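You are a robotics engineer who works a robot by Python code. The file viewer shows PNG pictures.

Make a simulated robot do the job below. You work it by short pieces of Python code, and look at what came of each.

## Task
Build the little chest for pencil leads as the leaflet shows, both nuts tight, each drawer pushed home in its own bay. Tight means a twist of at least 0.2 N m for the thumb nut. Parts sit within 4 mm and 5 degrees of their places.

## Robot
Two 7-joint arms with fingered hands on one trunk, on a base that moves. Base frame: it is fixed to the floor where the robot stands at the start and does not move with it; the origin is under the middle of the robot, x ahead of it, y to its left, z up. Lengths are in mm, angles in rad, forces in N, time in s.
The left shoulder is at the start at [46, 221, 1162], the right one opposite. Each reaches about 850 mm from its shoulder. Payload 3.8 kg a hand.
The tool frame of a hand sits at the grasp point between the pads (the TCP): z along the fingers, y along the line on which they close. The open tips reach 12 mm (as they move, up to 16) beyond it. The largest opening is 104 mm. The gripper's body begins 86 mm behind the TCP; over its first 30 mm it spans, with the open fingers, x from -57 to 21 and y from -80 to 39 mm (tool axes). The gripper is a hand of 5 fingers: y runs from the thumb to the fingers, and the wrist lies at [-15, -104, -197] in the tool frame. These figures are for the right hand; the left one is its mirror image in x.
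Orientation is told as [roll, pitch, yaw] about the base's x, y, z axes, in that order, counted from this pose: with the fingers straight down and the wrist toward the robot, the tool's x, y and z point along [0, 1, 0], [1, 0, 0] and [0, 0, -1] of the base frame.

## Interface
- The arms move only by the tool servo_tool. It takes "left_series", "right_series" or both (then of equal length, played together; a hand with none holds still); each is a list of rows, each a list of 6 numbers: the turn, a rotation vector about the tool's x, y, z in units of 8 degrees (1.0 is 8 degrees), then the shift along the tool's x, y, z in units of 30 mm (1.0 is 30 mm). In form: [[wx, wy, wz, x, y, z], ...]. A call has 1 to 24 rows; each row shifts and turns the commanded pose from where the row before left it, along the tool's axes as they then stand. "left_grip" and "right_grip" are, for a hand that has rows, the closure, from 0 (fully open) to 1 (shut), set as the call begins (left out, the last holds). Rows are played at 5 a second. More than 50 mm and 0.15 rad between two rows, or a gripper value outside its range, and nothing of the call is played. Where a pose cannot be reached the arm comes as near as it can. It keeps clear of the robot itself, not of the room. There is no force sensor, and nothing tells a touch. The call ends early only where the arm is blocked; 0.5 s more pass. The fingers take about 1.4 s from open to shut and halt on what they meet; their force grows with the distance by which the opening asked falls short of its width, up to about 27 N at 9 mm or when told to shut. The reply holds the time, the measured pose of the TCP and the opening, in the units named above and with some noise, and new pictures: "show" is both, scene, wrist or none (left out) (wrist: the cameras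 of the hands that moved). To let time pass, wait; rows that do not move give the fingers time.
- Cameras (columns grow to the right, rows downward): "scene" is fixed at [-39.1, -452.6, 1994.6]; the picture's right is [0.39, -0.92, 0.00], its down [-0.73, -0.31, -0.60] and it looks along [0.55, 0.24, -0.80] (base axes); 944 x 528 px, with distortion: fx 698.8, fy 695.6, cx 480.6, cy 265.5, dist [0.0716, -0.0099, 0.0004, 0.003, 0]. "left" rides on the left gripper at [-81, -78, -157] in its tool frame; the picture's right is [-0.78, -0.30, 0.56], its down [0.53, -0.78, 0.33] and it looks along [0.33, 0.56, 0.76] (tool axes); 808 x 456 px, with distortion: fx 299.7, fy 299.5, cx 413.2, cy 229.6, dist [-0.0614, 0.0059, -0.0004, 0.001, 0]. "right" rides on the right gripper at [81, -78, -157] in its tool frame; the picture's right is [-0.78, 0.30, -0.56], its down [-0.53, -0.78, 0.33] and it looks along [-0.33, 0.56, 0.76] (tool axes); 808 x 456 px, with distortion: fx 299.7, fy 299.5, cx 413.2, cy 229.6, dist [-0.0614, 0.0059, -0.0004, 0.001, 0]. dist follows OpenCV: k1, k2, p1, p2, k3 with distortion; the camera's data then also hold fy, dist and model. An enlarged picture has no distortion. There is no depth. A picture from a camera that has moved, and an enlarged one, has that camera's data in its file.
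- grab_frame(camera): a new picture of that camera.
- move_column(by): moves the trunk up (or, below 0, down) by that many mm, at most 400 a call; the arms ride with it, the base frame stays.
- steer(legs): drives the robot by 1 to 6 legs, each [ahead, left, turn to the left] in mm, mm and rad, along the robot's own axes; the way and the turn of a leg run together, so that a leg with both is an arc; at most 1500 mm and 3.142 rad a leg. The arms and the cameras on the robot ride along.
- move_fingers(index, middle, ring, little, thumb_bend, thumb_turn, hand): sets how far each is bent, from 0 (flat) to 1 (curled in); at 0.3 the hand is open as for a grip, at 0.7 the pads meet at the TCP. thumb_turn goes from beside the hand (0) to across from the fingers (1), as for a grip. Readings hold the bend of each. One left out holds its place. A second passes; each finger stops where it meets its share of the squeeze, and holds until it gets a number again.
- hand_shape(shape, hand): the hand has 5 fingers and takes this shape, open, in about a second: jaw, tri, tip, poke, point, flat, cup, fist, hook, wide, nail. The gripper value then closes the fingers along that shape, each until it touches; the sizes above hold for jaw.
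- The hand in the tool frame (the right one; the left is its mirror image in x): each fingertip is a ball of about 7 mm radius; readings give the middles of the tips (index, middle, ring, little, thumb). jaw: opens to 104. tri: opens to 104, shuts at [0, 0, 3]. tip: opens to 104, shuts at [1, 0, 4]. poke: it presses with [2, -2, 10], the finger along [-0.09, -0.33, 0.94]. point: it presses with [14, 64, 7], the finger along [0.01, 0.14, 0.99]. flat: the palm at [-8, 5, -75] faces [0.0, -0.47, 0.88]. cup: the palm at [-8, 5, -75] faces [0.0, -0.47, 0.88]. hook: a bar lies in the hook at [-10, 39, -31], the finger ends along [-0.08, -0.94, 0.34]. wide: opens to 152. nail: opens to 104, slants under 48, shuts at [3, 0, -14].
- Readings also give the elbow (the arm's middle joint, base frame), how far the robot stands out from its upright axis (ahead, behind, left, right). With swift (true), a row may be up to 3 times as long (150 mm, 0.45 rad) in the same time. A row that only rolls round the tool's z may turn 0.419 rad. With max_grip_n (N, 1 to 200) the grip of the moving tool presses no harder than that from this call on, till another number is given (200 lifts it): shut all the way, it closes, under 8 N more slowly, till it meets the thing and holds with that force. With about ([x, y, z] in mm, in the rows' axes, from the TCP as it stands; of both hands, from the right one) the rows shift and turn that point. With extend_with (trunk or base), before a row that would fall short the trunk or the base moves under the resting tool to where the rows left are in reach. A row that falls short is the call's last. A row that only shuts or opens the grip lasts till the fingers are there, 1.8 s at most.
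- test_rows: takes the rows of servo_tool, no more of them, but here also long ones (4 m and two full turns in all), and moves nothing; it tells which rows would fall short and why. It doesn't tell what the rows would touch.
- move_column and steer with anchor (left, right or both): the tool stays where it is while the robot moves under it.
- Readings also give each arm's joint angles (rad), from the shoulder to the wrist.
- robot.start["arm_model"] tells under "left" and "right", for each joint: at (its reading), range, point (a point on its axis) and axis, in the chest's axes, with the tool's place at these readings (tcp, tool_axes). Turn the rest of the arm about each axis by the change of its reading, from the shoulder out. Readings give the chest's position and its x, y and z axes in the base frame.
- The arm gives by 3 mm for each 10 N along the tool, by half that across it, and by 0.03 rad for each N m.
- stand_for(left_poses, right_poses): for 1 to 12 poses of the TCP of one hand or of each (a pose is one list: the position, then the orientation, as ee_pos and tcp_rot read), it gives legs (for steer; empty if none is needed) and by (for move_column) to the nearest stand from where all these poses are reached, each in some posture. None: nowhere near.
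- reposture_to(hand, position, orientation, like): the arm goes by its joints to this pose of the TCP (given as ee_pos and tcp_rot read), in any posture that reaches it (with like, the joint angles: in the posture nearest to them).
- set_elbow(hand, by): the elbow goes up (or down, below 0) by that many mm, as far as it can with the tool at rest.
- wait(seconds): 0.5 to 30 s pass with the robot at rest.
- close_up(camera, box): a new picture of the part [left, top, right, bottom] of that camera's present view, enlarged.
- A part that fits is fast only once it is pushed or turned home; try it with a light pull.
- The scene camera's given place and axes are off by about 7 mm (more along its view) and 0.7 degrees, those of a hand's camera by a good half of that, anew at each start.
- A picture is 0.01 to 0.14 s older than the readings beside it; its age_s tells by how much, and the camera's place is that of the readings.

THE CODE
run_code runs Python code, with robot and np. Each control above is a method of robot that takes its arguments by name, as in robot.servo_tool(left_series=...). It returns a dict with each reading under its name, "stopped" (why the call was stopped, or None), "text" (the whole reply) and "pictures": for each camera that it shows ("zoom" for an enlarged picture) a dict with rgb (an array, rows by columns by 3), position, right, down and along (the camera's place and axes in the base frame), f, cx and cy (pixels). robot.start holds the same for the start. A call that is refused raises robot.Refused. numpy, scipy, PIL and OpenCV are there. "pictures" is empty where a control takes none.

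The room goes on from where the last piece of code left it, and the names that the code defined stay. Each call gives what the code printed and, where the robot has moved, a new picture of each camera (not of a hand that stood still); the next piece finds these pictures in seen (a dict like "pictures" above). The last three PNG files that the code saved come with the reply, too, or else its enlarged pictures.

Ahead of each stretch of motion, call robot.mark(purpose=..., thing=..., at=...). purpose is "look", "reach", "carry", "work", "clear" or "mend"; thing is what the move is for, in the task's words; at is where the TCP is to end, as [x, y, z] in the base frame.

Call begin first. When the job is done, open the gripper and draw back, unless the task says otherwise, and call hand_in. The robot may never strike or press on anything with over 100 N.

Request:
begin()

```text
The code runs in /workdir/runs/start0.
t: 0.0
left_ee_pos: [580.0, 138.4, 1113.6]
left_tcp_rot: [0.0, 0.002, 0.002]
left_gripper_width: 103.8
left_shape: jaw
left_bend: [0.3, 0.3, 0.3, 0.3, 0.3, 0.97]
left_fingertips: [[-5.1, 57.9, 3.1], [10.9, 59.3, 4.4], [28.0, 59.9, -0.4], [43.2, 56.4, -18.8], [0.9, -58.0, 1.7]]
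left_joint angles: [1.185, 0.169, -0.332, 1.677, 0.311, -2.011, 0.382]
left_elbow: [311.2, 264.6, 1044.1]
right_ee_pos: [445.5, -269.5, 1104.9]
right_tcp_rot: [0.0, -0.001, 0.001]
right_gripper_width: 103.6
right_shape: jaw
right_bend: [0.3, 0.3, 0.3, 0.3, 0.3, 0.97]
right_fingertips: [[6.4, 58.3, 3.0], [-11.4, 59.5, 4.4], [-27.8, 59.2, 0.0], [-42.8, 56.8, -19.5], [0.4, -58.3, 2.0]]
right_joint angles: [1.084, 1.175, -0.403, 2.21, -1.915, 1.74, -2.393]
right_elbow: [162.2, -483.9, 1114.4]
trunk travel left (down, up): [-239.0, 218.0]
robot x, y, heading: [-0.4, 0.7, -0.004]
stands out: [656.0, 316.0, 324.0, 564.0]
chest position: [7.2, -0.1, 1165.1]
chest axes: [[0.9921, 0.0, -0.1254], [0.0, 1.0, 0.0001], [0.1254, -0.0001, 0.9921]]
at 0 s; pictures: scene, right, left
```

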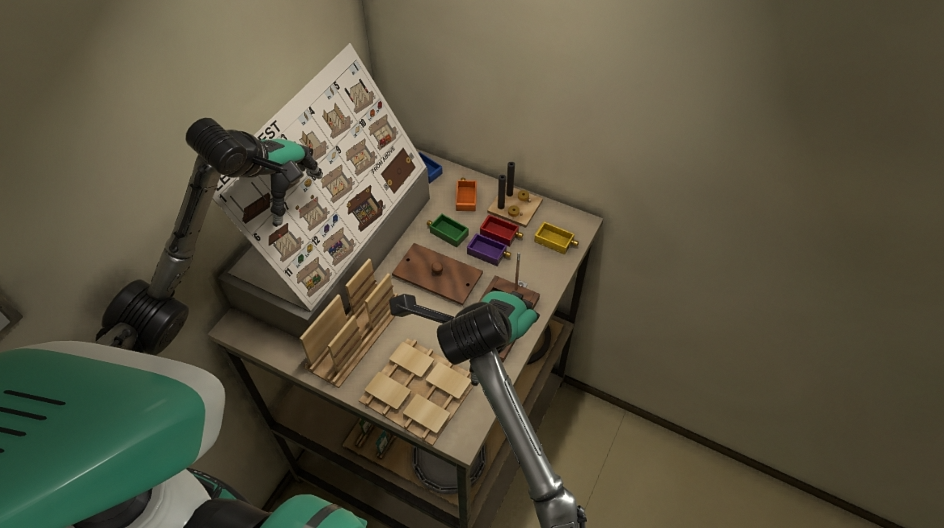

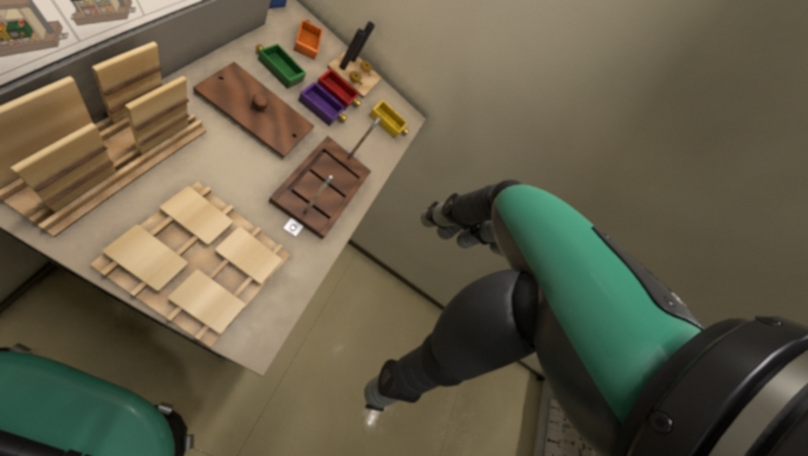

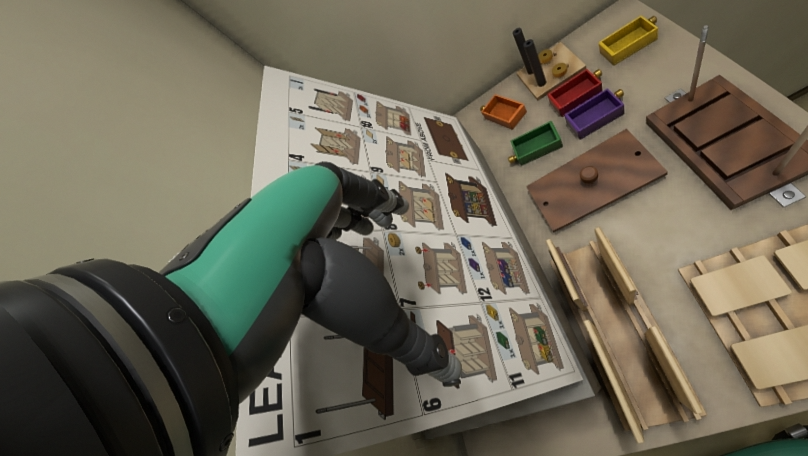

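```python
print(robot.start.keys())
for k,v in robot.start['pictures'].items():
    print(k, {a:b for a,b in v.items() if a!='rgb'})
print(robot.start['arm_model'])
r=robot.close_up(camera='scene', box=[200,30,440,320])
print(r['text'])
z=r['pictures']['zoom']
print({a:b for a,b in z.items() if a!='rgb'}, z['rgb'].shape)
```

```text
dict_keys(['stopped', 'text', 't', 'left_ee_pos', 'left_tcp_rot', 'left_gripper_width', 'left_shape', 'left_bend', 'left_fingertips', 'left_joint angles', 'left_elbow', 'right_ee_pos', 'right_tcp_rot', 'right_gripper_width', 'right_shape', 'right_bend', 'right_fingertips', 'right_joint angles', 'right_elbow', 'trunk travel left (down, up)', 'robot x, y, heading', 'stands out', 'chest position', 'chest axes', 'pictures', 'arm_model'])
scene {'position': array([ -39.1, -452.6, 1994.6]), 'right': array([ 0.3944, -0.9189,  0.    ]), 'down': array([-0.7334, -0.3148, -0.6026]), 'along': array([ 0.5537,  0.2377, -0.7981]), 'f': 698.8, 'cx': 480.6, 'cy': 265.5, 'fy': 695.6, 'dist': array([ 0.0716, -0.0099,  0.0004,  0.003 ,  0.    ]), 'model': 'radial', 'age_s': 0.108}
right {'position': array([ 367.3, -188.8, 1263.3]), 'right': array([ 0.2959, -0.7762,  0.5567]), 'down': array([-0.777 , -0.5346, -0.3323]), 'along': array([ 0.5555, -0.3343, -0.7613]), 'f': 299.7, 'cx': 413.2, 'cy': 229.6, 'fy': 299.5, 'dist': array([-0.0614,  0.0059, -0.0004,  0.001 ,  0.    ]), 'model': 'radial', 'age_s': 0.125}
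left {'position': array([ 501.9,   57.9, 1268.8]), 'right': array([-0.2962, -0.7769, -0.5555]), 'down': array([-0.7773,  0.534 , -0.3325]), 'along': array([ 0.5551,  0.3333, -0.7622]), 'f': 299.7, 'cx': 413.2, 'cy': 229.6, 'fy': 299.5, 'dist': array([-0.0614,  0.0059, -0.0004,  0.001 ,  0.    ]), 'model': 'radial', 'age_s': 0.137}
{'left': {'at': [1.18543, 0.1693, -0.33179, 1.67779, 0.31119, -2.0101, 0.38223], 'range': [[-1.15192, 2.96706], [-0.40143, 2.56563], [-2.56563, 2.56563], [0.03491, 2.51327], [-2.86234, 2.86234], [-2.00713, 2.00713], [-3.00197, 3.00197]], 'point': [[39.7, 152.2, 0.2], [39.7, 221.2, 0.2], [119.7, 235.9, -32.2], [318.4, 260.9, -82.6], [378.7, 229.4, 2.6], [447.0, 154.2, 201.1], [485.4, 154.2, 161.7]], 'axis': [[0.0, -1.0, 0.0001], [0.3757, 0.0001, 0.9267], [-0.9135, -0.1685, 0.3704], [0.0253, -0.9319, -0.3617], [-0.3063, 0.3372, -0.8902], [-0.2673, -0.928, -0.2596], [-0.6966, 0.0, 0.7174]], 'slides': [False, False, False, False, False, False, False], 'tcp': [575.3, 139.2, 18.5], 'tool_axes': [[-0.0003, 1.0, -0.0002], [0.9922, 0.0003, 0.1246], [0.1246, -0.0002, -0.9922]]}, 'right': {'at': [1.08315, 1.17513, -0.40369, 2.20906, -1.91498, 1.74009, -2.39267], 'range': [[-1.15192, 2.96706], [-0.40143, 2.56563], [-2.56563, 2.56563], [0.03491, 2.51327], [-2.86234, 2.86234], [-2.00713, 2.00713], [-3.00197, 3.00197]], 'point': [[39.7, -152.0, 0.2], [39.7, -221.0, 0.2], [69.5, -301.9, -15.6], [161.3, -486.0, -33.4], [224.7, -434.8, 39.1], [313.9, -285.0, 178.2], [352.2, -285.1, 138.8]], 'axis': [[0.0, -1.0, 0.0001], [-0.4682, -0.0001, -0.8836], [0.3406, -0.9227, -0.1804], [-0.5658, -0.3544, 0.7444], [0.4001, 0.6714, 0.6238], [-0.4877, 0.7322, -0.4754], [0.6974, -0.0007, -0.7166]], 'slides': [False, False, False, False, False, False, False], 'tcp': [442.3, -270.2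, -4.4], 'tool_axes': [[0.0003, 1.0, -0.0006], [0.9921, -0.0002, 0.1257], [0.1257, -0.0007, -0.9921]]}}
1.81 times; it has an f, cx and cy of its own
{'position': array([ -39.1, -452.6, 1994.6]), 'right': array([ 0.3944, -0.9189,  0.    ]), 'down': array([-0.7334, -0.3148, -0.6026]), 'along': array([ 0.5537,  0.2377, -0.7981]), 'f': 1262.0, 'cx': 759.9, 'cy': 424.1, 'age_s': 0.108} (523, 944, 3)
at 0 s; pictures: 002_zoom.png
```

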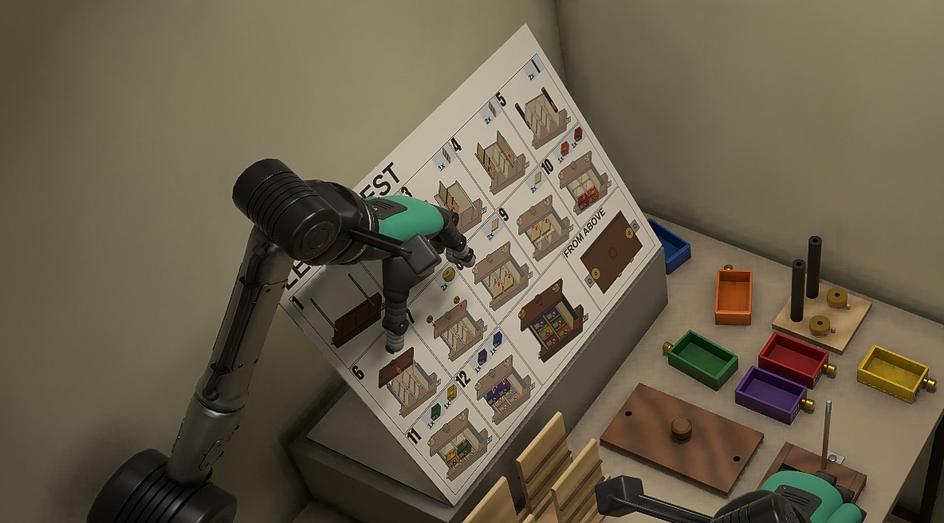

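```python
from PIL import Image
import cv2
def zoom(cam, box, name=None):
    r=robot.close_up(camera=cam, box=box)
    z=r['pictures']['zoom']
    if name: Image.fromarray(z['rgb']).save(name)
    return z
z1=zoom('scene',[290,55,430,140],'a.png')
z2=zoom('scene',[290,125,430,210],'b.png')
z3=zoom('scene',[255,190,405,280],'c.png')
```

```text
at 0 s; pictures: a.png, b.png, c.png
```

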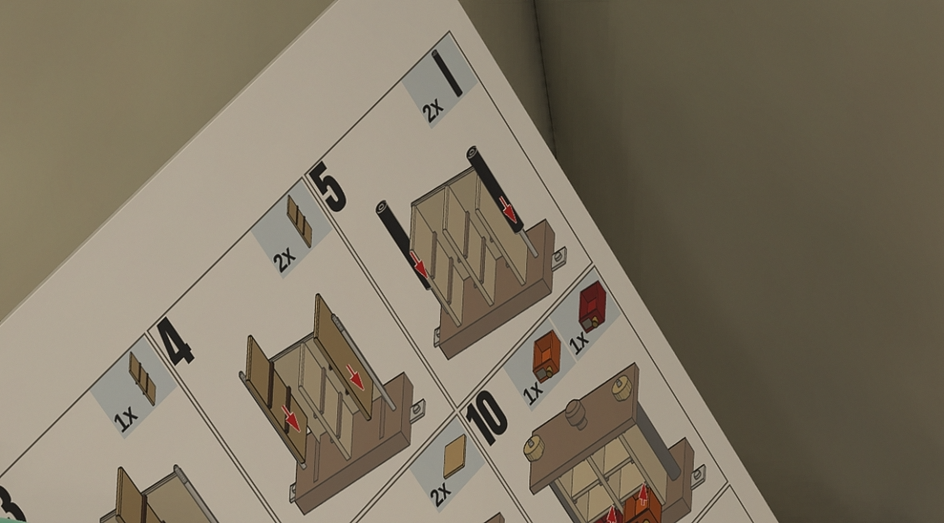

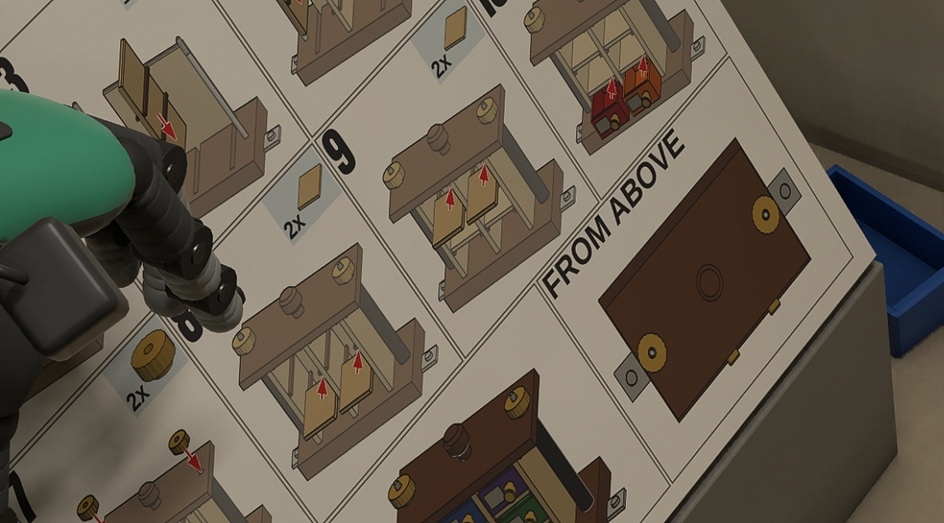

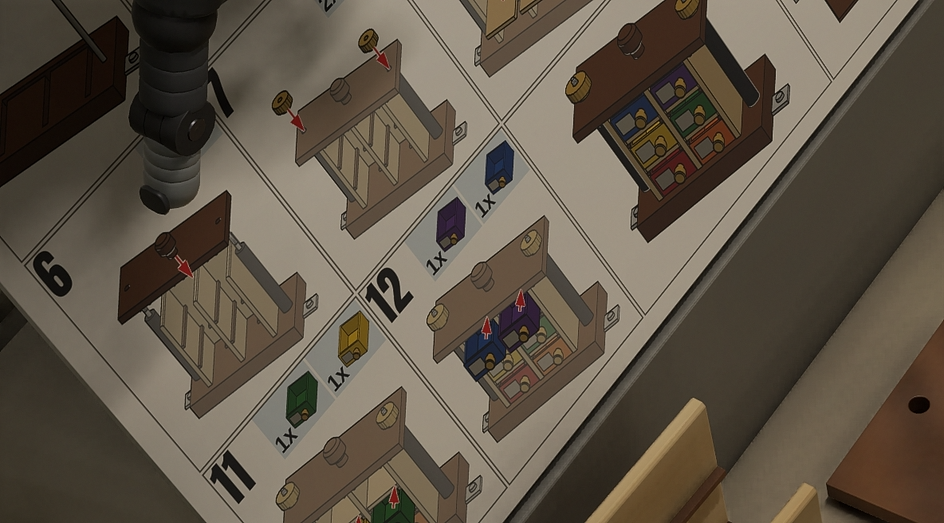

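```python
def cam_R(c): return np.array([c['right'],c['down'],c['along']],float)
def K_of(c): return np.array([[c['f'],0,c['cx']],[0,c.get('fy',c['f']),c['cy']],[0,0,1.]])
def ray(c,uv):
    uv=np.array(uv,float).reshape(-1,1,2)
    d=np.array(c.get('dist',np.zeros(5)),float)
    n=cv2.undistortPoints(uv,K_of(c),d).reshape(-1,2)
    v=np.c_[n,np.ones(len(n))]@cam_R(c)
    v/=np.linalg.norm(v,axis=1,keepdims=True)
    return v if len(v)>1 else v[0]
def proj(c,P):
    P=np.array(P,float).reshape(-1,3)
    q=(P-np.array(c['position']))@cam_R(c).T
    d=np.array(c.get('dist',np.zeros(5)),float)
    uv,_=cv2.projectPoints(q.reshape(-1,1,3),np.zeros(3),np.zeros(3),K_of(c),d)
    uv=uv.reshape(-1,2)
    return uv if len(uv)>1 else uv[0]
def onz(c,uv,z):
    v=ray(c,uv); p=np.array(c['position'],float)
    if v.ndim==1: return p+v*(z-p[2])/v[2]
    return p+v*((z-p[2])/v[:,2])[:,None]
def tri(obs):
    A=np.zeros((3,3));b=np.zeros(3)
    for c,uv in obs:
        v=ray(c,uv);M=np.eye(3)-np.outer(v,v);A+=M;b+=M@np.array(c['position'])
    P=np.linalg.solve(A,b)
    res=[np.linalg.norm(np.cross(P-np.array(c['position']),ray(c,uv))) for c,uv in obs]
    return P,np.round(res,1)
S0=robot.start['pictures']['scene'];L0=robot.start['pictures']['left'];R0=robot.start['pictures']['right']
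print('TR',tri([(S0,(350,43)),(L0,(264,66))]))
print('BR',tri([(S0,(428,168)),(L0,(455,116))]))
print('BL',tri([(S0,(309,312)),(L0,(583,381))]))
print('table corner',tri([(S0,(602,217)),(R0,(425,119))]))
print('table corner2',tri([(S0,(468,466)),(R0,(263,374))]))
print('lid knob',tri([(S0,(437,267)),(R0,(260,100)),(L0,(589,175))]))
print('rod top',tri([(S0,(518.5,254)),(R0,(378,120)),(L0,(706,27))]))
```

```text
TR (array([ 931.55864057,  229.17173758, 1165.52437593]), array([10.1, 10.1]))
BR (array([891.25668575,  68.3625153 , 930.50935884]), array([3.2, 3.2]))
BL (array([489.68435448, 108.06064917, 918.14391365]), array([8.1, 8.1]))
table corner (array([ 995.99965374, -303.3997111 ,  820.35686416]), array([9.7, 9.7]))
table corner2 (array([ 369.8028381 , -257.47879094,  823.84384125]), array([4.3, 4.3]))
lid knob (array([716.04067257, -36.96041534, 844.72314888]), array([7.5, 7.4, 0.3]))
rod top (array([ 738.53350614, -202.27018783,  944.97120967]), array([7.1, 8.2, 1.3]))
at 0 s; pictures: none, as the robot has not moved
```

```python
def mosaic(cam, boxes):
    return [zoom(cam,b) for b in boxes]
boxes=[]
for y in range(35,320,70):
    for x in range(205,440,115):
        boxes.append([x,y,x+150,y+84])
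ZS=mosaic('scene',boxes)
# leaflet corners in scene px
cs=np.array([(213.5,196.5),(350,43),(428.5,168),(309,312.5)],float)
v=ray(S0,cs); q=v@cam_R(S0).T; n=q[:,:2]/q[:,2:]
W,H=2400,1700
Hn=cv2.getPerspectiveTransform(np.float32([[0,0],[W,0],[W,H],[0,H]]),np.float32(n))
out=np.zeros((H,W,3),np.uint8); best=np.full((H,W),-1e9)
yy,xx=np.mgrid[0:H,0:W]
p=np.stack([xx,yy,np.ones_like(xx)],-1)@Hn.T; nx=p[...,0]/p[...,2]; ny=p[...,1]/p[...,2]
for z in ZS:
    u=(nx*z['f']+z['cx']).astype(np.float32); vv=(ny*z['f']+z['cy']).astype(np.float32)
    h,w=z['rgb'].shape[:2]
    sc=np.minimum(np.minimum(u,w-1-u),np.minimum(vv,h-1-vv))
    im=cv2.remap(z['rgb'],u,vv,cv2.INTER_CUBIC)
    m=(sc>best)&(sc>0); out[m]=im[m]; best=np.maximum(best,sc)
out=np.clip(out.astype(float)*1.4,0,255).astype(np.uint8)
LEAF=out
Image.fromarray(out).resize((1600,1133)).save('leaf.png')
Image.fromarray(out[200:1250,1000:]).save('leaf2.png')
Image.fromarray(out[650:,0:1500]).save('leaf3.png')
```

```text
at 0 s; pictures: leaf.png, leaf2.png, leaf3.png
```

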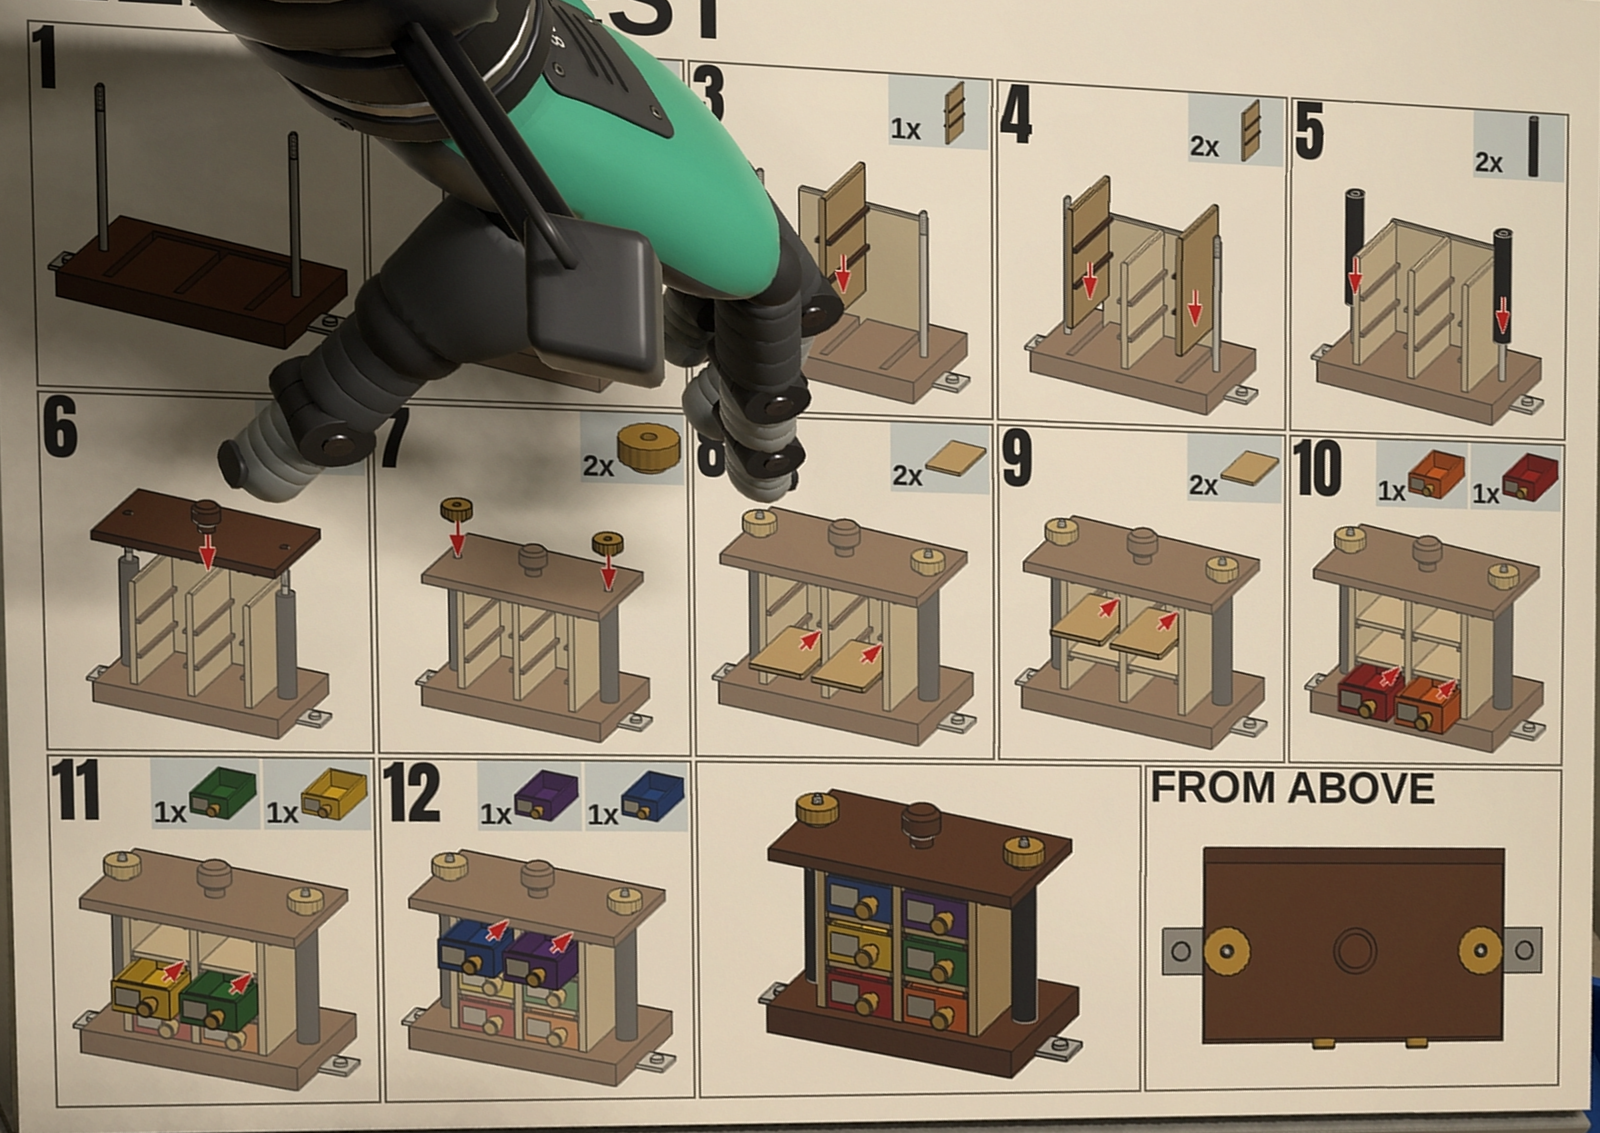

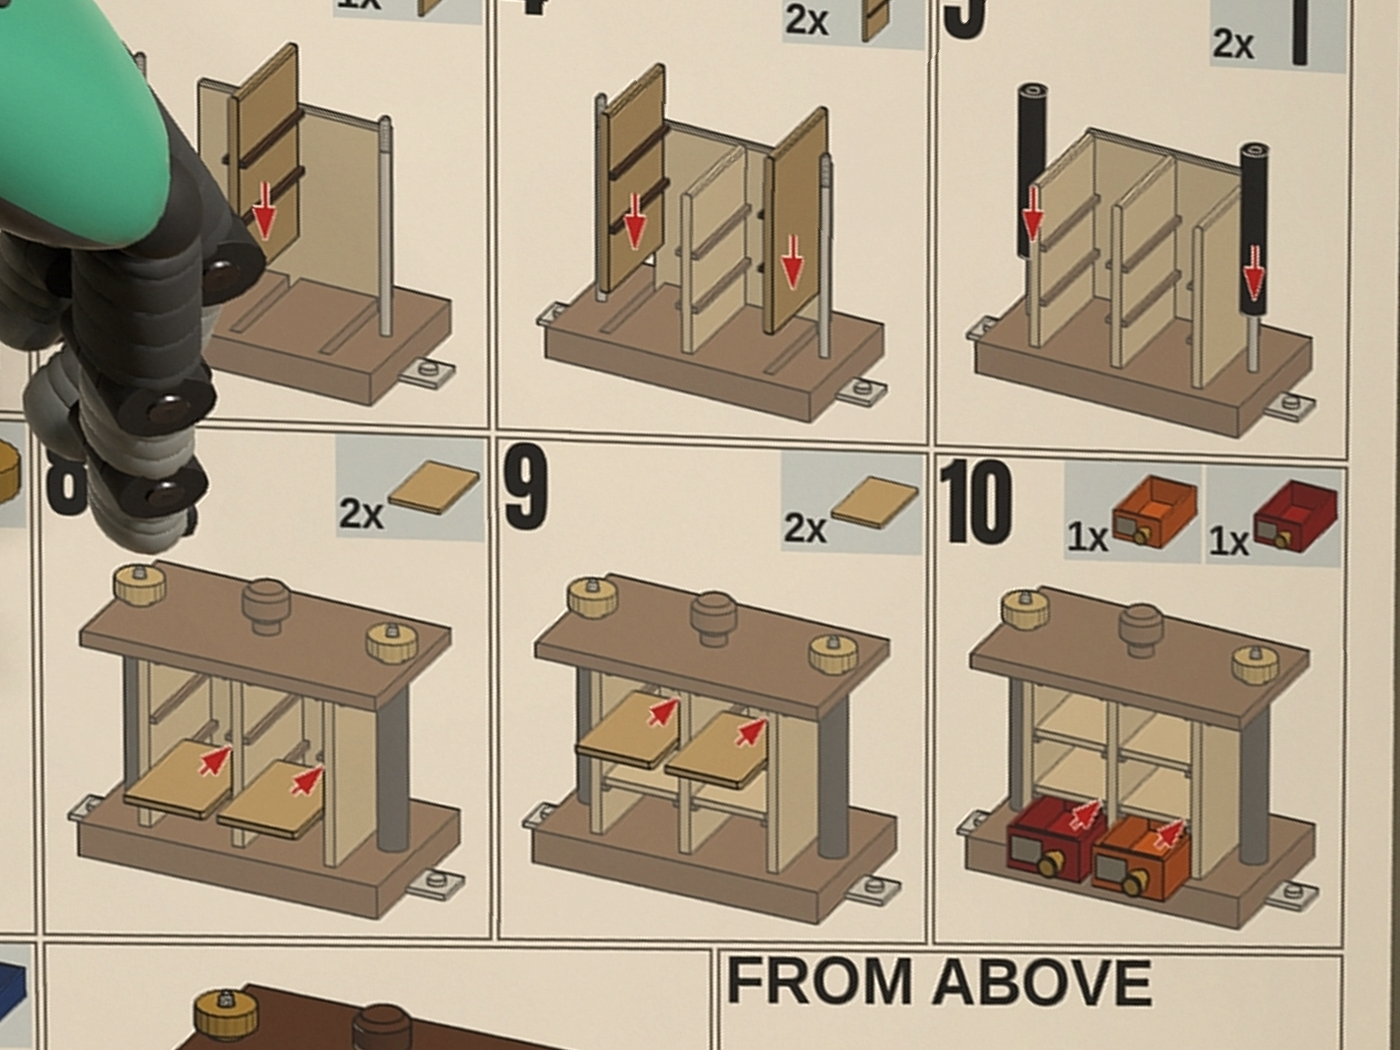

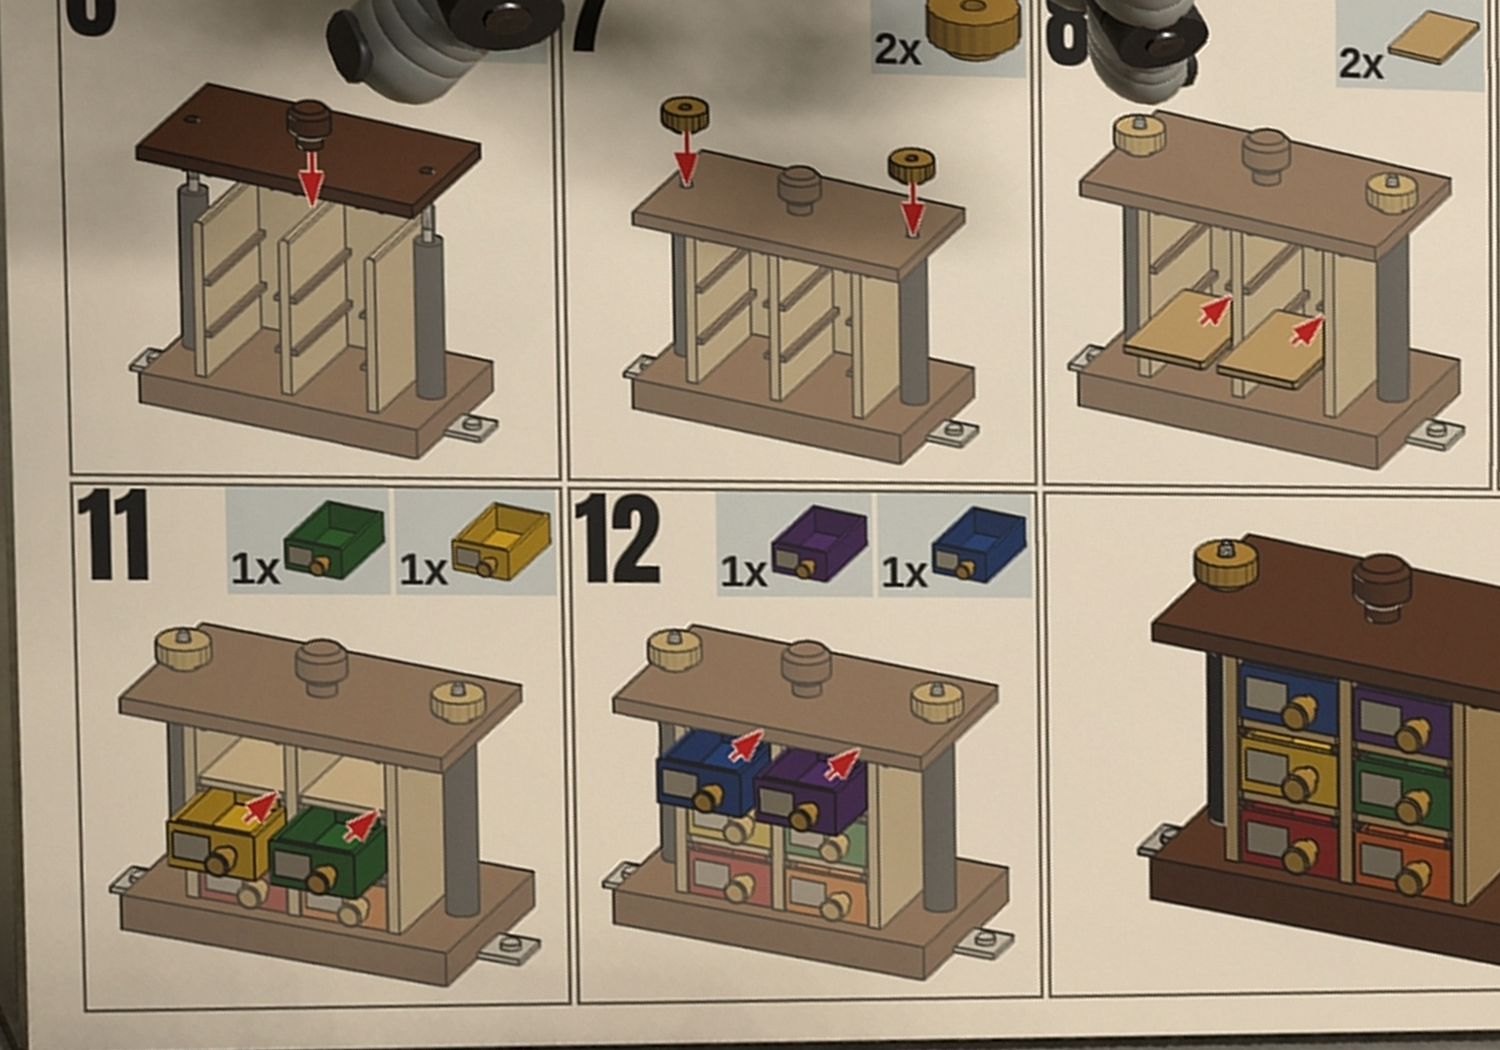

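```python
za=zoom('scene',[280,250,480,395],'a.png')
zb=zoom('scene',[410,140,600,270],'b.png')
zc=zoom('right',[240,100,420,250],'c.png')
```

```text
at 0 s; pictures: a.png, b.png, c.png
```

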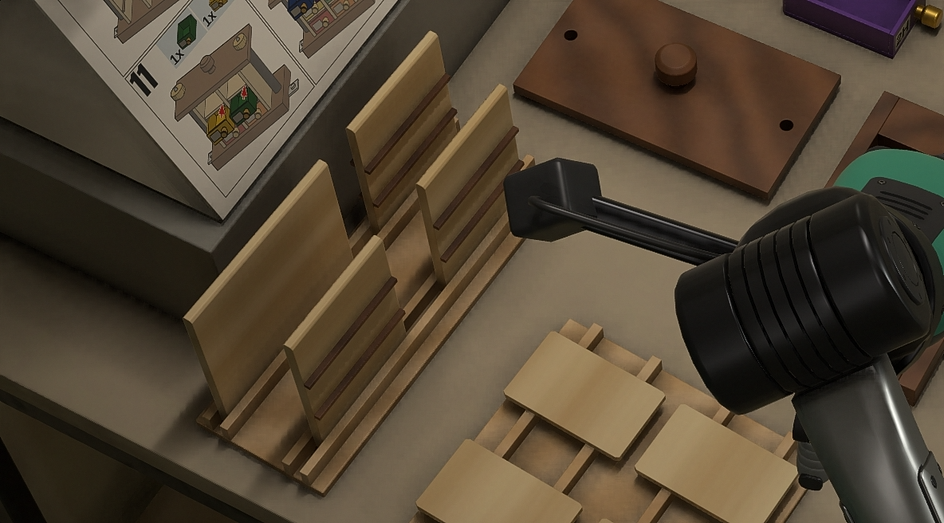

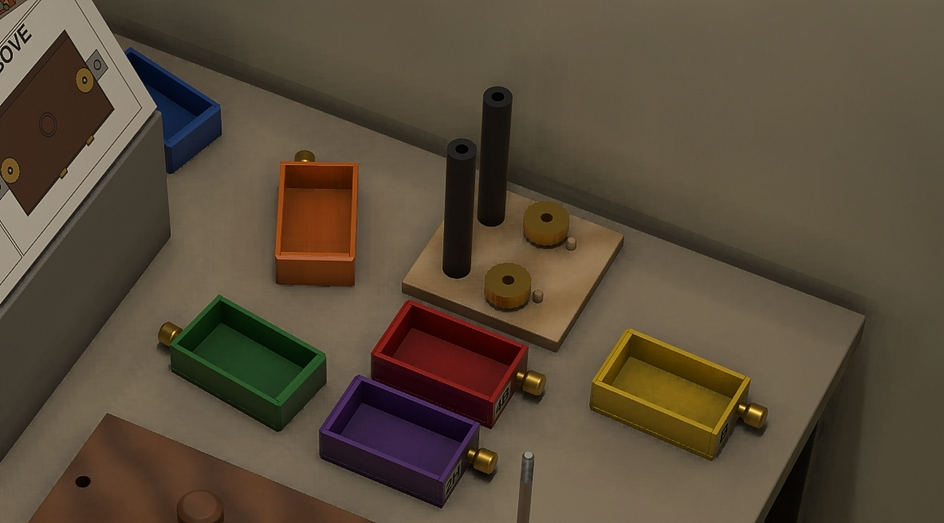

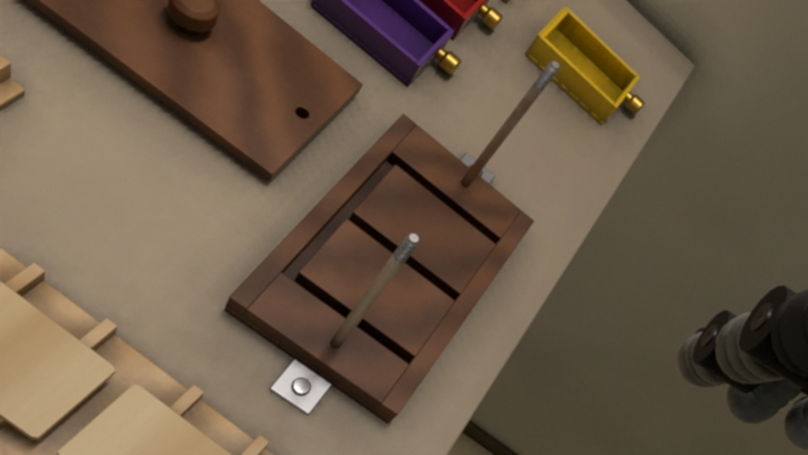

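```python
zd=zoom('left',[620,20,808,220],'a.png')
ze=zoom('right',[0,30,220,240],'b.png')
zf=zoom('left',[480,10,670,170],'c.png')
```

```text
at 0 s; pictures: a.png, b.png, c.png
```

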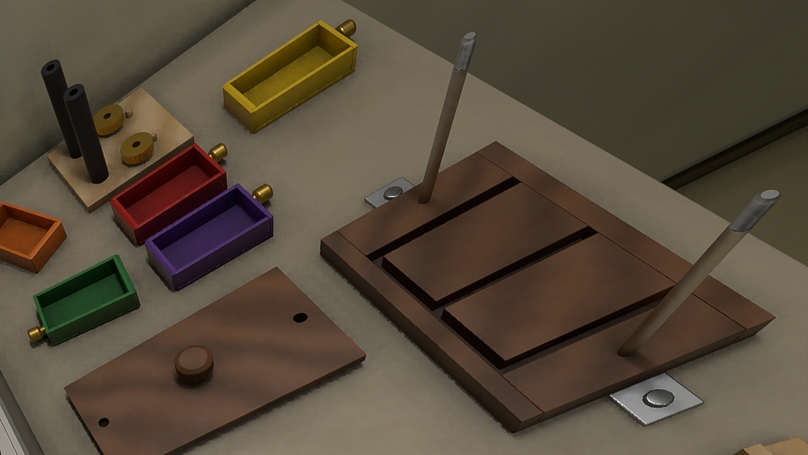

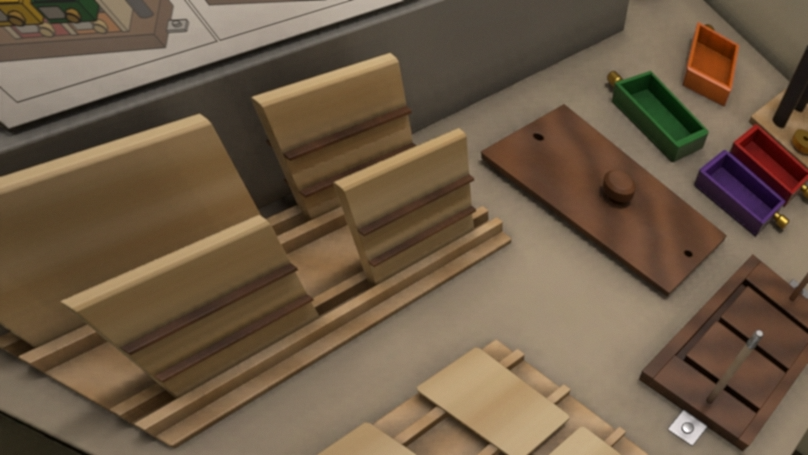

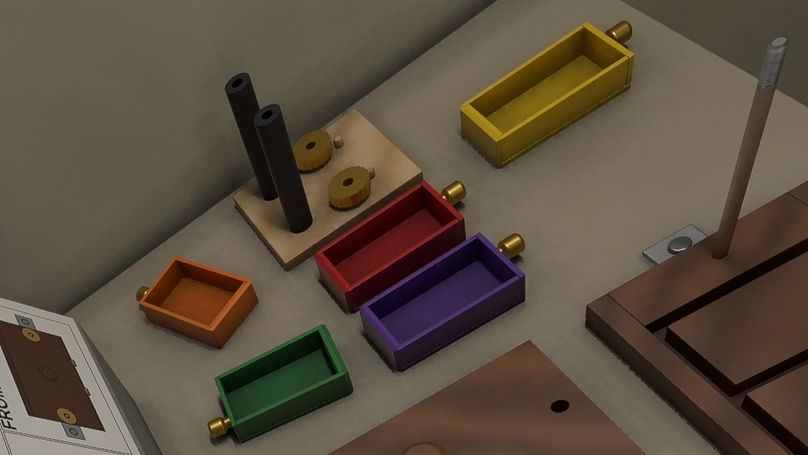

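```python
import time, os
for i in range(3):
    r=robot.grab_frame(camera='right'); c=r['pictures']['right']; print(c['position'],c['along'],c['right'],c['age_s'])
print(r.keys(), r['text'])
print(zc['position'],zc['along'],ze['position'],ze['along'])
t0=time.time()
def grid(cam,x0,y0,x1,y1,k):
    Wc,Hc=(944,528) if cam=='scene' else (808,456)
    w,h=Wc/k,Hc/k
    nx=max(1,int(np.ceil((x1-x0-w)/(w*0.85)))+1); ny=max(1,int(np.ceil((y1-y0-h)/(h*0.85)))+1)
    zs=[]
    for y in (np.linspace(y0,y1-h,ny) if ny>1 else [(y0+y1-h)/2]):
        for x in (np.linspace(x0,x1-w,nx) if nx>1 else [(x0+x1-w)/2]):
            x_=min(max(x,0),Wc-w); y_=min(max(y,0),Hc-h)
            zs.append(zoom(cam,[int(x_),int(y_),int(x_+w),int(y_+h)]))
    return zs
V={}
V['S0']=dict(cam='scene',c=S0,z=grid('scene',200,130,620,480,5.5)+ZS)
V['L0']=dict(cam='left',c=L0,z=grid('left',450,0,808,456,4))
V['R0']=dict(cam='right',c=R0,z=grid('right',0,0,440,390,4))
print(time.time()-t0,[len(v['z']) for v in V.values()])
print(onz(S0,(562,378),0),onz(S0,(820,528),0), onz(R0,(350,243),0),onz(R0,(540,378),0))
Image.fromarray(V['R0']['z'][0]['rgb'][:50,:50]).save('a.png')
print(os.cpu_count())
```

```text
[ 367.3 -188.8 1263.3] [ 0.5555 -0.3343 -0.7613] [ 0.2959 -0.7762  0.5567] 0.125
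[ 367.3 -188.8 1263.3] [ 0.5555 -0.3343 -0.7613] [ 0.2959 -0.7762  0.5567] 0.125
[ 367.3 -188.8 1263.3] [ 0.5555 -0.3343 -0.7613] [ 0.2959 -0.7762  0.5567] 0.125
dict_keys(['stopped', 'text', 'taken', 'pictures']) taken
[ 367.3 -188.8 1263.3] [ 0.5555 -0.3343 -0.7613] [ 367.3 -188.8 1263.3] [ 0.5555 -0.3343 -0.7613]
53.51084518432617 [30, 10, 12]
[1033.19354135 -273.38560251    0.        ] [  881.46482161 -1061.73768125     0.        ] [1014.44706929 -462.98942742    0.        ] [  896.44210244 -1918.27540869     0.        ]
2
at 0 s; pictures: a.png
```

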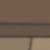

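```python
from scipy.spatial.transform import Rotation as Rot
from scipy.optimize import least_squares
np.set_printoptions(suppress=True,precision=2,linewidth=160)
def nrm(z,uv):
    v=ray(z,uv)@np.linalg.inv(cam_R(z)); return v[:2]/v[2]
def ortho(c):
    U,_,Vt=np.linalg.svd(cam_R(c)); return U@Vt
CORR={'scene':np.zeros(6),'left':np.zeros(6),'right':np.zeros(6)}
def pose(vn,corr=None):
    v=V[vn]; d=(corr or CORR)[v['cam']]
    R=ortho(v['c']); p=np.array(v['c']['position'],float)
    if 'dv' in v and corr is None:
        p=p+v['dv'][:3]; R=R@Rot.from_rotvec(v['dv'][3:]).as_matrix().T
    return p+d[:3]@R, Rot.from_rotvec(d[3:]).as_matrix().T@R
OBS=[]
def add(vn,z,**pts):
    for k,uv in pts.items(): OBS.append((vn,k,nrm(z,uv),z['f']))
add('R0',zc,bBF=(405,115),bFF=(533,221),bFN=(393,414),bBN=(229,299),rodF=(553,66),rodN=(413,239),lhR=(302,113),lc1=(361,85),lc2=(270,175),boltN=(301,386),y1=(566,8),y2=(639,77),y3=(614,107),y4=(534,38))
add('L0',zd,bBF=(321,240),bFF=(495,142),bFN=(775,318),bBN=(514,421),rodF=(470,36),rodN=(770,195),lhR=(300,317),lhL=(104,422),lc1=(277,267),lc2=(366,355),lc4=(65,388),boltN=(658,398))
add('S0',za,lhL=(571,35),lhR=(787,125),lc1=(841,75),lc2=(770,194),lc3=(514,85),bBF=(885,92),sh1=(554,331))
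add('S0',zb,rodF=(528,455),lhL=(83,482),lc4=(107,414),slA=(461,149),slB=(497,96),nA=(508,280),nB=(546,217),y1=(628,329),y2=(750,377),y3=(713,430),y4=(592,380),g1=(220,296),g2=(326,353),g3=(279,406),g4=(170,345),o1=(281,162),o2=(358,164),o3=(355,259),o4=(275,257))
add('L0',zf,slA=(267,113),slB=(237,82),nA=(348,182),nB=(310,146),y1=(461,106),y2=(587,23),y3=(634,55),y4=(498,141),g1=(215,377),g2=(324,324),g3=(351,371),g4=(236,425),o1=(140,305),o2=(177,257),o3=(254,282),o4=(214,331))
add('R0',ze,lhL=(538,137),lhR=(688,254),lc4=(564,105),lc3=(482,152),g1=(650,72),g2=(707,131),g3=(677,149),g4=(613,86),sh1=(475,347))
def BA(extra=None,names=None):
    names=sorted({o[1] for o in OBS if sum(p[1]==o[1] for p in OBS)>1})
    def init(k):
        A=np.zeros((3,3));b=np.zeros(3)
        for vn,kk,n,f in OBS:
            if kk==k:
                p,R=pose(vn); v=np.r_[n,1]@R; v/=np.linalg.norm(v); M=np.eye(3)-np.outer(v,v);A+=M;b+=M@p
        return np.linalg.solve(A,b)
    x0=np.r_[np.zeros(18),np.concatenate([init(k) for k in names])]
    def un(x):
        return {'scene':x[0:6],'left':x[6:12],'right':x[12:18]},{k:x[18+3*i:21+3*i] for i,k in enumerate(names)}
    def res(x):
        C,P=un(x); r=[]
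        ps={vn:pose(vn,C) for vn in V}
        for vn,k,n,f in OBS:
            if k in P:
                p,R=ps[vn]; q=R@(P[k]-p); r+=list((q[:2]/q[2]-n)*f/1.5)
        r+=list(C['scene']/np.r_[5,5,8,.008,.008,.008])+list(C['left']/np.r_[2.5,2.5,4,.004,.004,.004])+list(C['right']/np.r_[2.5,2.5,4,.004,.004,.004])
        if extra: r+=list(extra(P))
        return np.array(r)
    s=least_squares(res,x0,loss='soft_l1',x_scale='jac')
    C,P=un(s.x); r=res(s.x); i=0
    for vn,k,n,f in OBS:
        if k in P:
            if np.hypot(*r[i:i+2])>2: print('bad',vn,k,r[i:i+2]*1.5)
            i+=2
    return C,P
def ex(P):
    r=[]
    for g in (['bBF','bFF','bFN','bBN'],['lc1','lc2','lc3','lc4','lhL','lhR'],['y1','y2','y3','y4','g1','g2','g3','g4','o1','o2','o3','o4'],['rodF','rodN'],['slA','slB'],['nA','nB']):
        z=np.array([P[k][2] for k in g]); r+=list((z-z.mean())/0.3)
    return r
C,P=BA(ex)
for k in C: print(k,C[k][:3],np.degrees(C[k][3:]))
for k in P: print(k,P[k])
```

```text
bad R0 bBN [-0.48 -5.53]
bad R0 y4 [ 2.31 -2.61]
scene [2.61 0.78 0.38] [-0.4   0.47  0.24]
left [-0.32  2.9  -3.13] [ 0.15 -0.12 -0.  ]
right [ 0.77 -1.32  5.06] [-0.06 -0.06 -0.01]
bBF [ 763.02 -157.48  811.49]
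bBN [ 596.1  -143.04  811.42]
bFF [ 755.41 -259.48  811.5 ]
bFN [ 585.61 -245.89  811.56]
boltN [ 577.84 -197.38  798.93]
g1 [869.54  13.81 818.74]
g2 [853.77 -56.85 818.77]
g3 [810.01 -49.02 818.78]
g4 [825.61  23.01 818.77]
lc1 [ 765.77 -128.21  808.23]
lc2 [ 673.49 -122.07  808.17]
lc3 [685.54  44.32 808.22]
lc4 [776.97  38.33 808.23]
lhL [730.76  30.02 808.23]
lhR [ 721.25 -113.47  808.23]
nA [ 943.43 -128.7   817.4 ]
nB [ 995.87 -131.39  817.4 ]
o1 [974.62  23.7  818.73]
o2 [990.59 -17.72 818.73]
o3 [922.43 -44.74 818.73]
o4 [906.47  -3.55 818.77]
rodF [ 745.61 -210.29  934.51]
rodN [ 602.64 -199.63  934.45]
sh1 [541.18 -53.72 818.09]
slA [950.41 -95.2  901.79]
slB [994.65 -98.47 901.77]
y1 [ 935.28 -202.19  818.73]
y2 [ 928.1  -274.66  818.74]
y3 [ 884.43 -269.04  818.83]
y4 [ 892.15 -196.54  818.7 ]
at 0 s; pictures: none, as the robot has not moved
```

```python
from PIL import ImageDraw, ImageFont
CORR.update(C)
try: FONT=ImageFont.load_default(size=14)
except Exception: FONT=ImageFont.load_default()
def samp(vn,nx,ny,valid=None):
    v=V[vn]; c=v['c']
    r2=nx*nx+ny*ny; k1,k2,p1,p2,k3=c['dist']
    rad=1+k1*r2+k2*r2*r2
    u=(nx*rad+2*p1*nx*ny+p2*(r2+2*nx*nx))*c['f']+c['cx']; w=(ny*rad+p1*(r2+2*ny*ny)+2*p2*nx*ny)*c['fy']+c['cy']
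    out=cv2.remap(c['rgb'],u.astype(np.float32),w.astype(np.float32),cv2.INTER_CUBIC)
    best=np.zeros(nx.shape)
    for z in v['z']:
        u=(nx*z['f']+z['cx']).astype(np.float32); w=(ny*z['f']+z['cy']).astype(np.float32)
        h,ww=z['rgb'].shape[:2]
        sc=np.minimum(np.minimum(u,ww-1-u),np.minimum(w,h-1-w))
        sc=np.where(sc>1,np.minimum(sc,60)*0.5+z['f']/10,0)
        m=sc>best
        if m.any():
            im=cv2.remap(z['rgb'],u,w,cv2.INTER_CUBIC); out[m]=im[m]; best=np.maximum(best,sc)
    if valid is not None: out[~valid]=0
    return out
def bright(im,g=0.7):
    return (255*(im/255.)**g).astype(np.uint8)
def plane(vn,O,A,B,ar,br,s=4,step=10,g=0.7,grid=False):
    # picture of the plane O + a*A + b*B ; a to the right, b up
    a=np.arange(ar[0],ar[1],1/s); b=np.arange(br[1],br[0],-1/s)
    aa,bb=np.meshgrid(a,b); Pw=np.array(O,float)+aa[...,None]*np.array(A,float)+bb[...,None]*np.array(B,float)
    p,R=pose(vn); q=(Pw-p)@R.T
    im=Image.fromarray(bright(samp(vn,q[...,0]/q[...,2],q[...,1]/q[...,2],q[...,2]>0),g)); d=ImageDraw.Draw(im,'RGBA')
    for t in np.arange(np.ceil(ar[0]/step)*step,ar[1],step):
        u=(t-ar[0])*s; d.line([u,0,u,im.size[1] if grid else 8],fill=(0,255,255,70 if grid else 255)); d.text((u+2,8),'%g'%t,fill=(0,255,255),font=FONT)
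    for t in np.arange(np.ceil(br[0]/step)*step,br[1],step):
        u=(br[1]-t)*s; d.line([0,u,im.size[0] if grid else 8,u],fill=(0,255,255,70 if grid else 255)); d.text((10,u-7),'%g'%t,fill=(0,255,255),font=FONT)
    return im
def hcat(ims):
    W=sum(i.size[0] for i in ims);H=max(i.size[1] for i in ims);o=Image.new('RGB',(W,H));x=0
    for i in ims:o.paste(i,(x,0));x+=i.size[0]
    return o
def vcat(ims):
    H=sum(i.size[1] for i in ims);W=max(i.size[0] for i in ims);o=Image.new('RGB',(W,H));y=0
    for i in ims:o.paste(i,(0,y));y+=i.size[1]
    return o
O=(P['rodF']+P['rodN'])/2; O[2]=811.5
X=P['rodF']-P['rodN']; X[2]=0; X/=np.linalg.norm(X); Z=np.array([0,0,1.]); Y=np.cross(Z,X)
print(O,X,np.degrees(np.arctan2(X[1],X[0])))
vcat([plane(v,O,X,Y,(-110,110),(-60,65),5,10,grid=True) for v in ('L0','R0')]).save('a.png')
plane('S0',O,X,Y,(-340,380),(-100,340),2,50,grid=True).save('b.png')
plane('R0',O,X,Y,(-340,380),(-100,340),2,50,grid=True).save('c.png')
```

```text
[ 674.13 -204.96  811.5 ] [ 1.   -0.07  0.  ] -4.264352899807822
at 0 s; pictures: a.png, b.png, c.png
```

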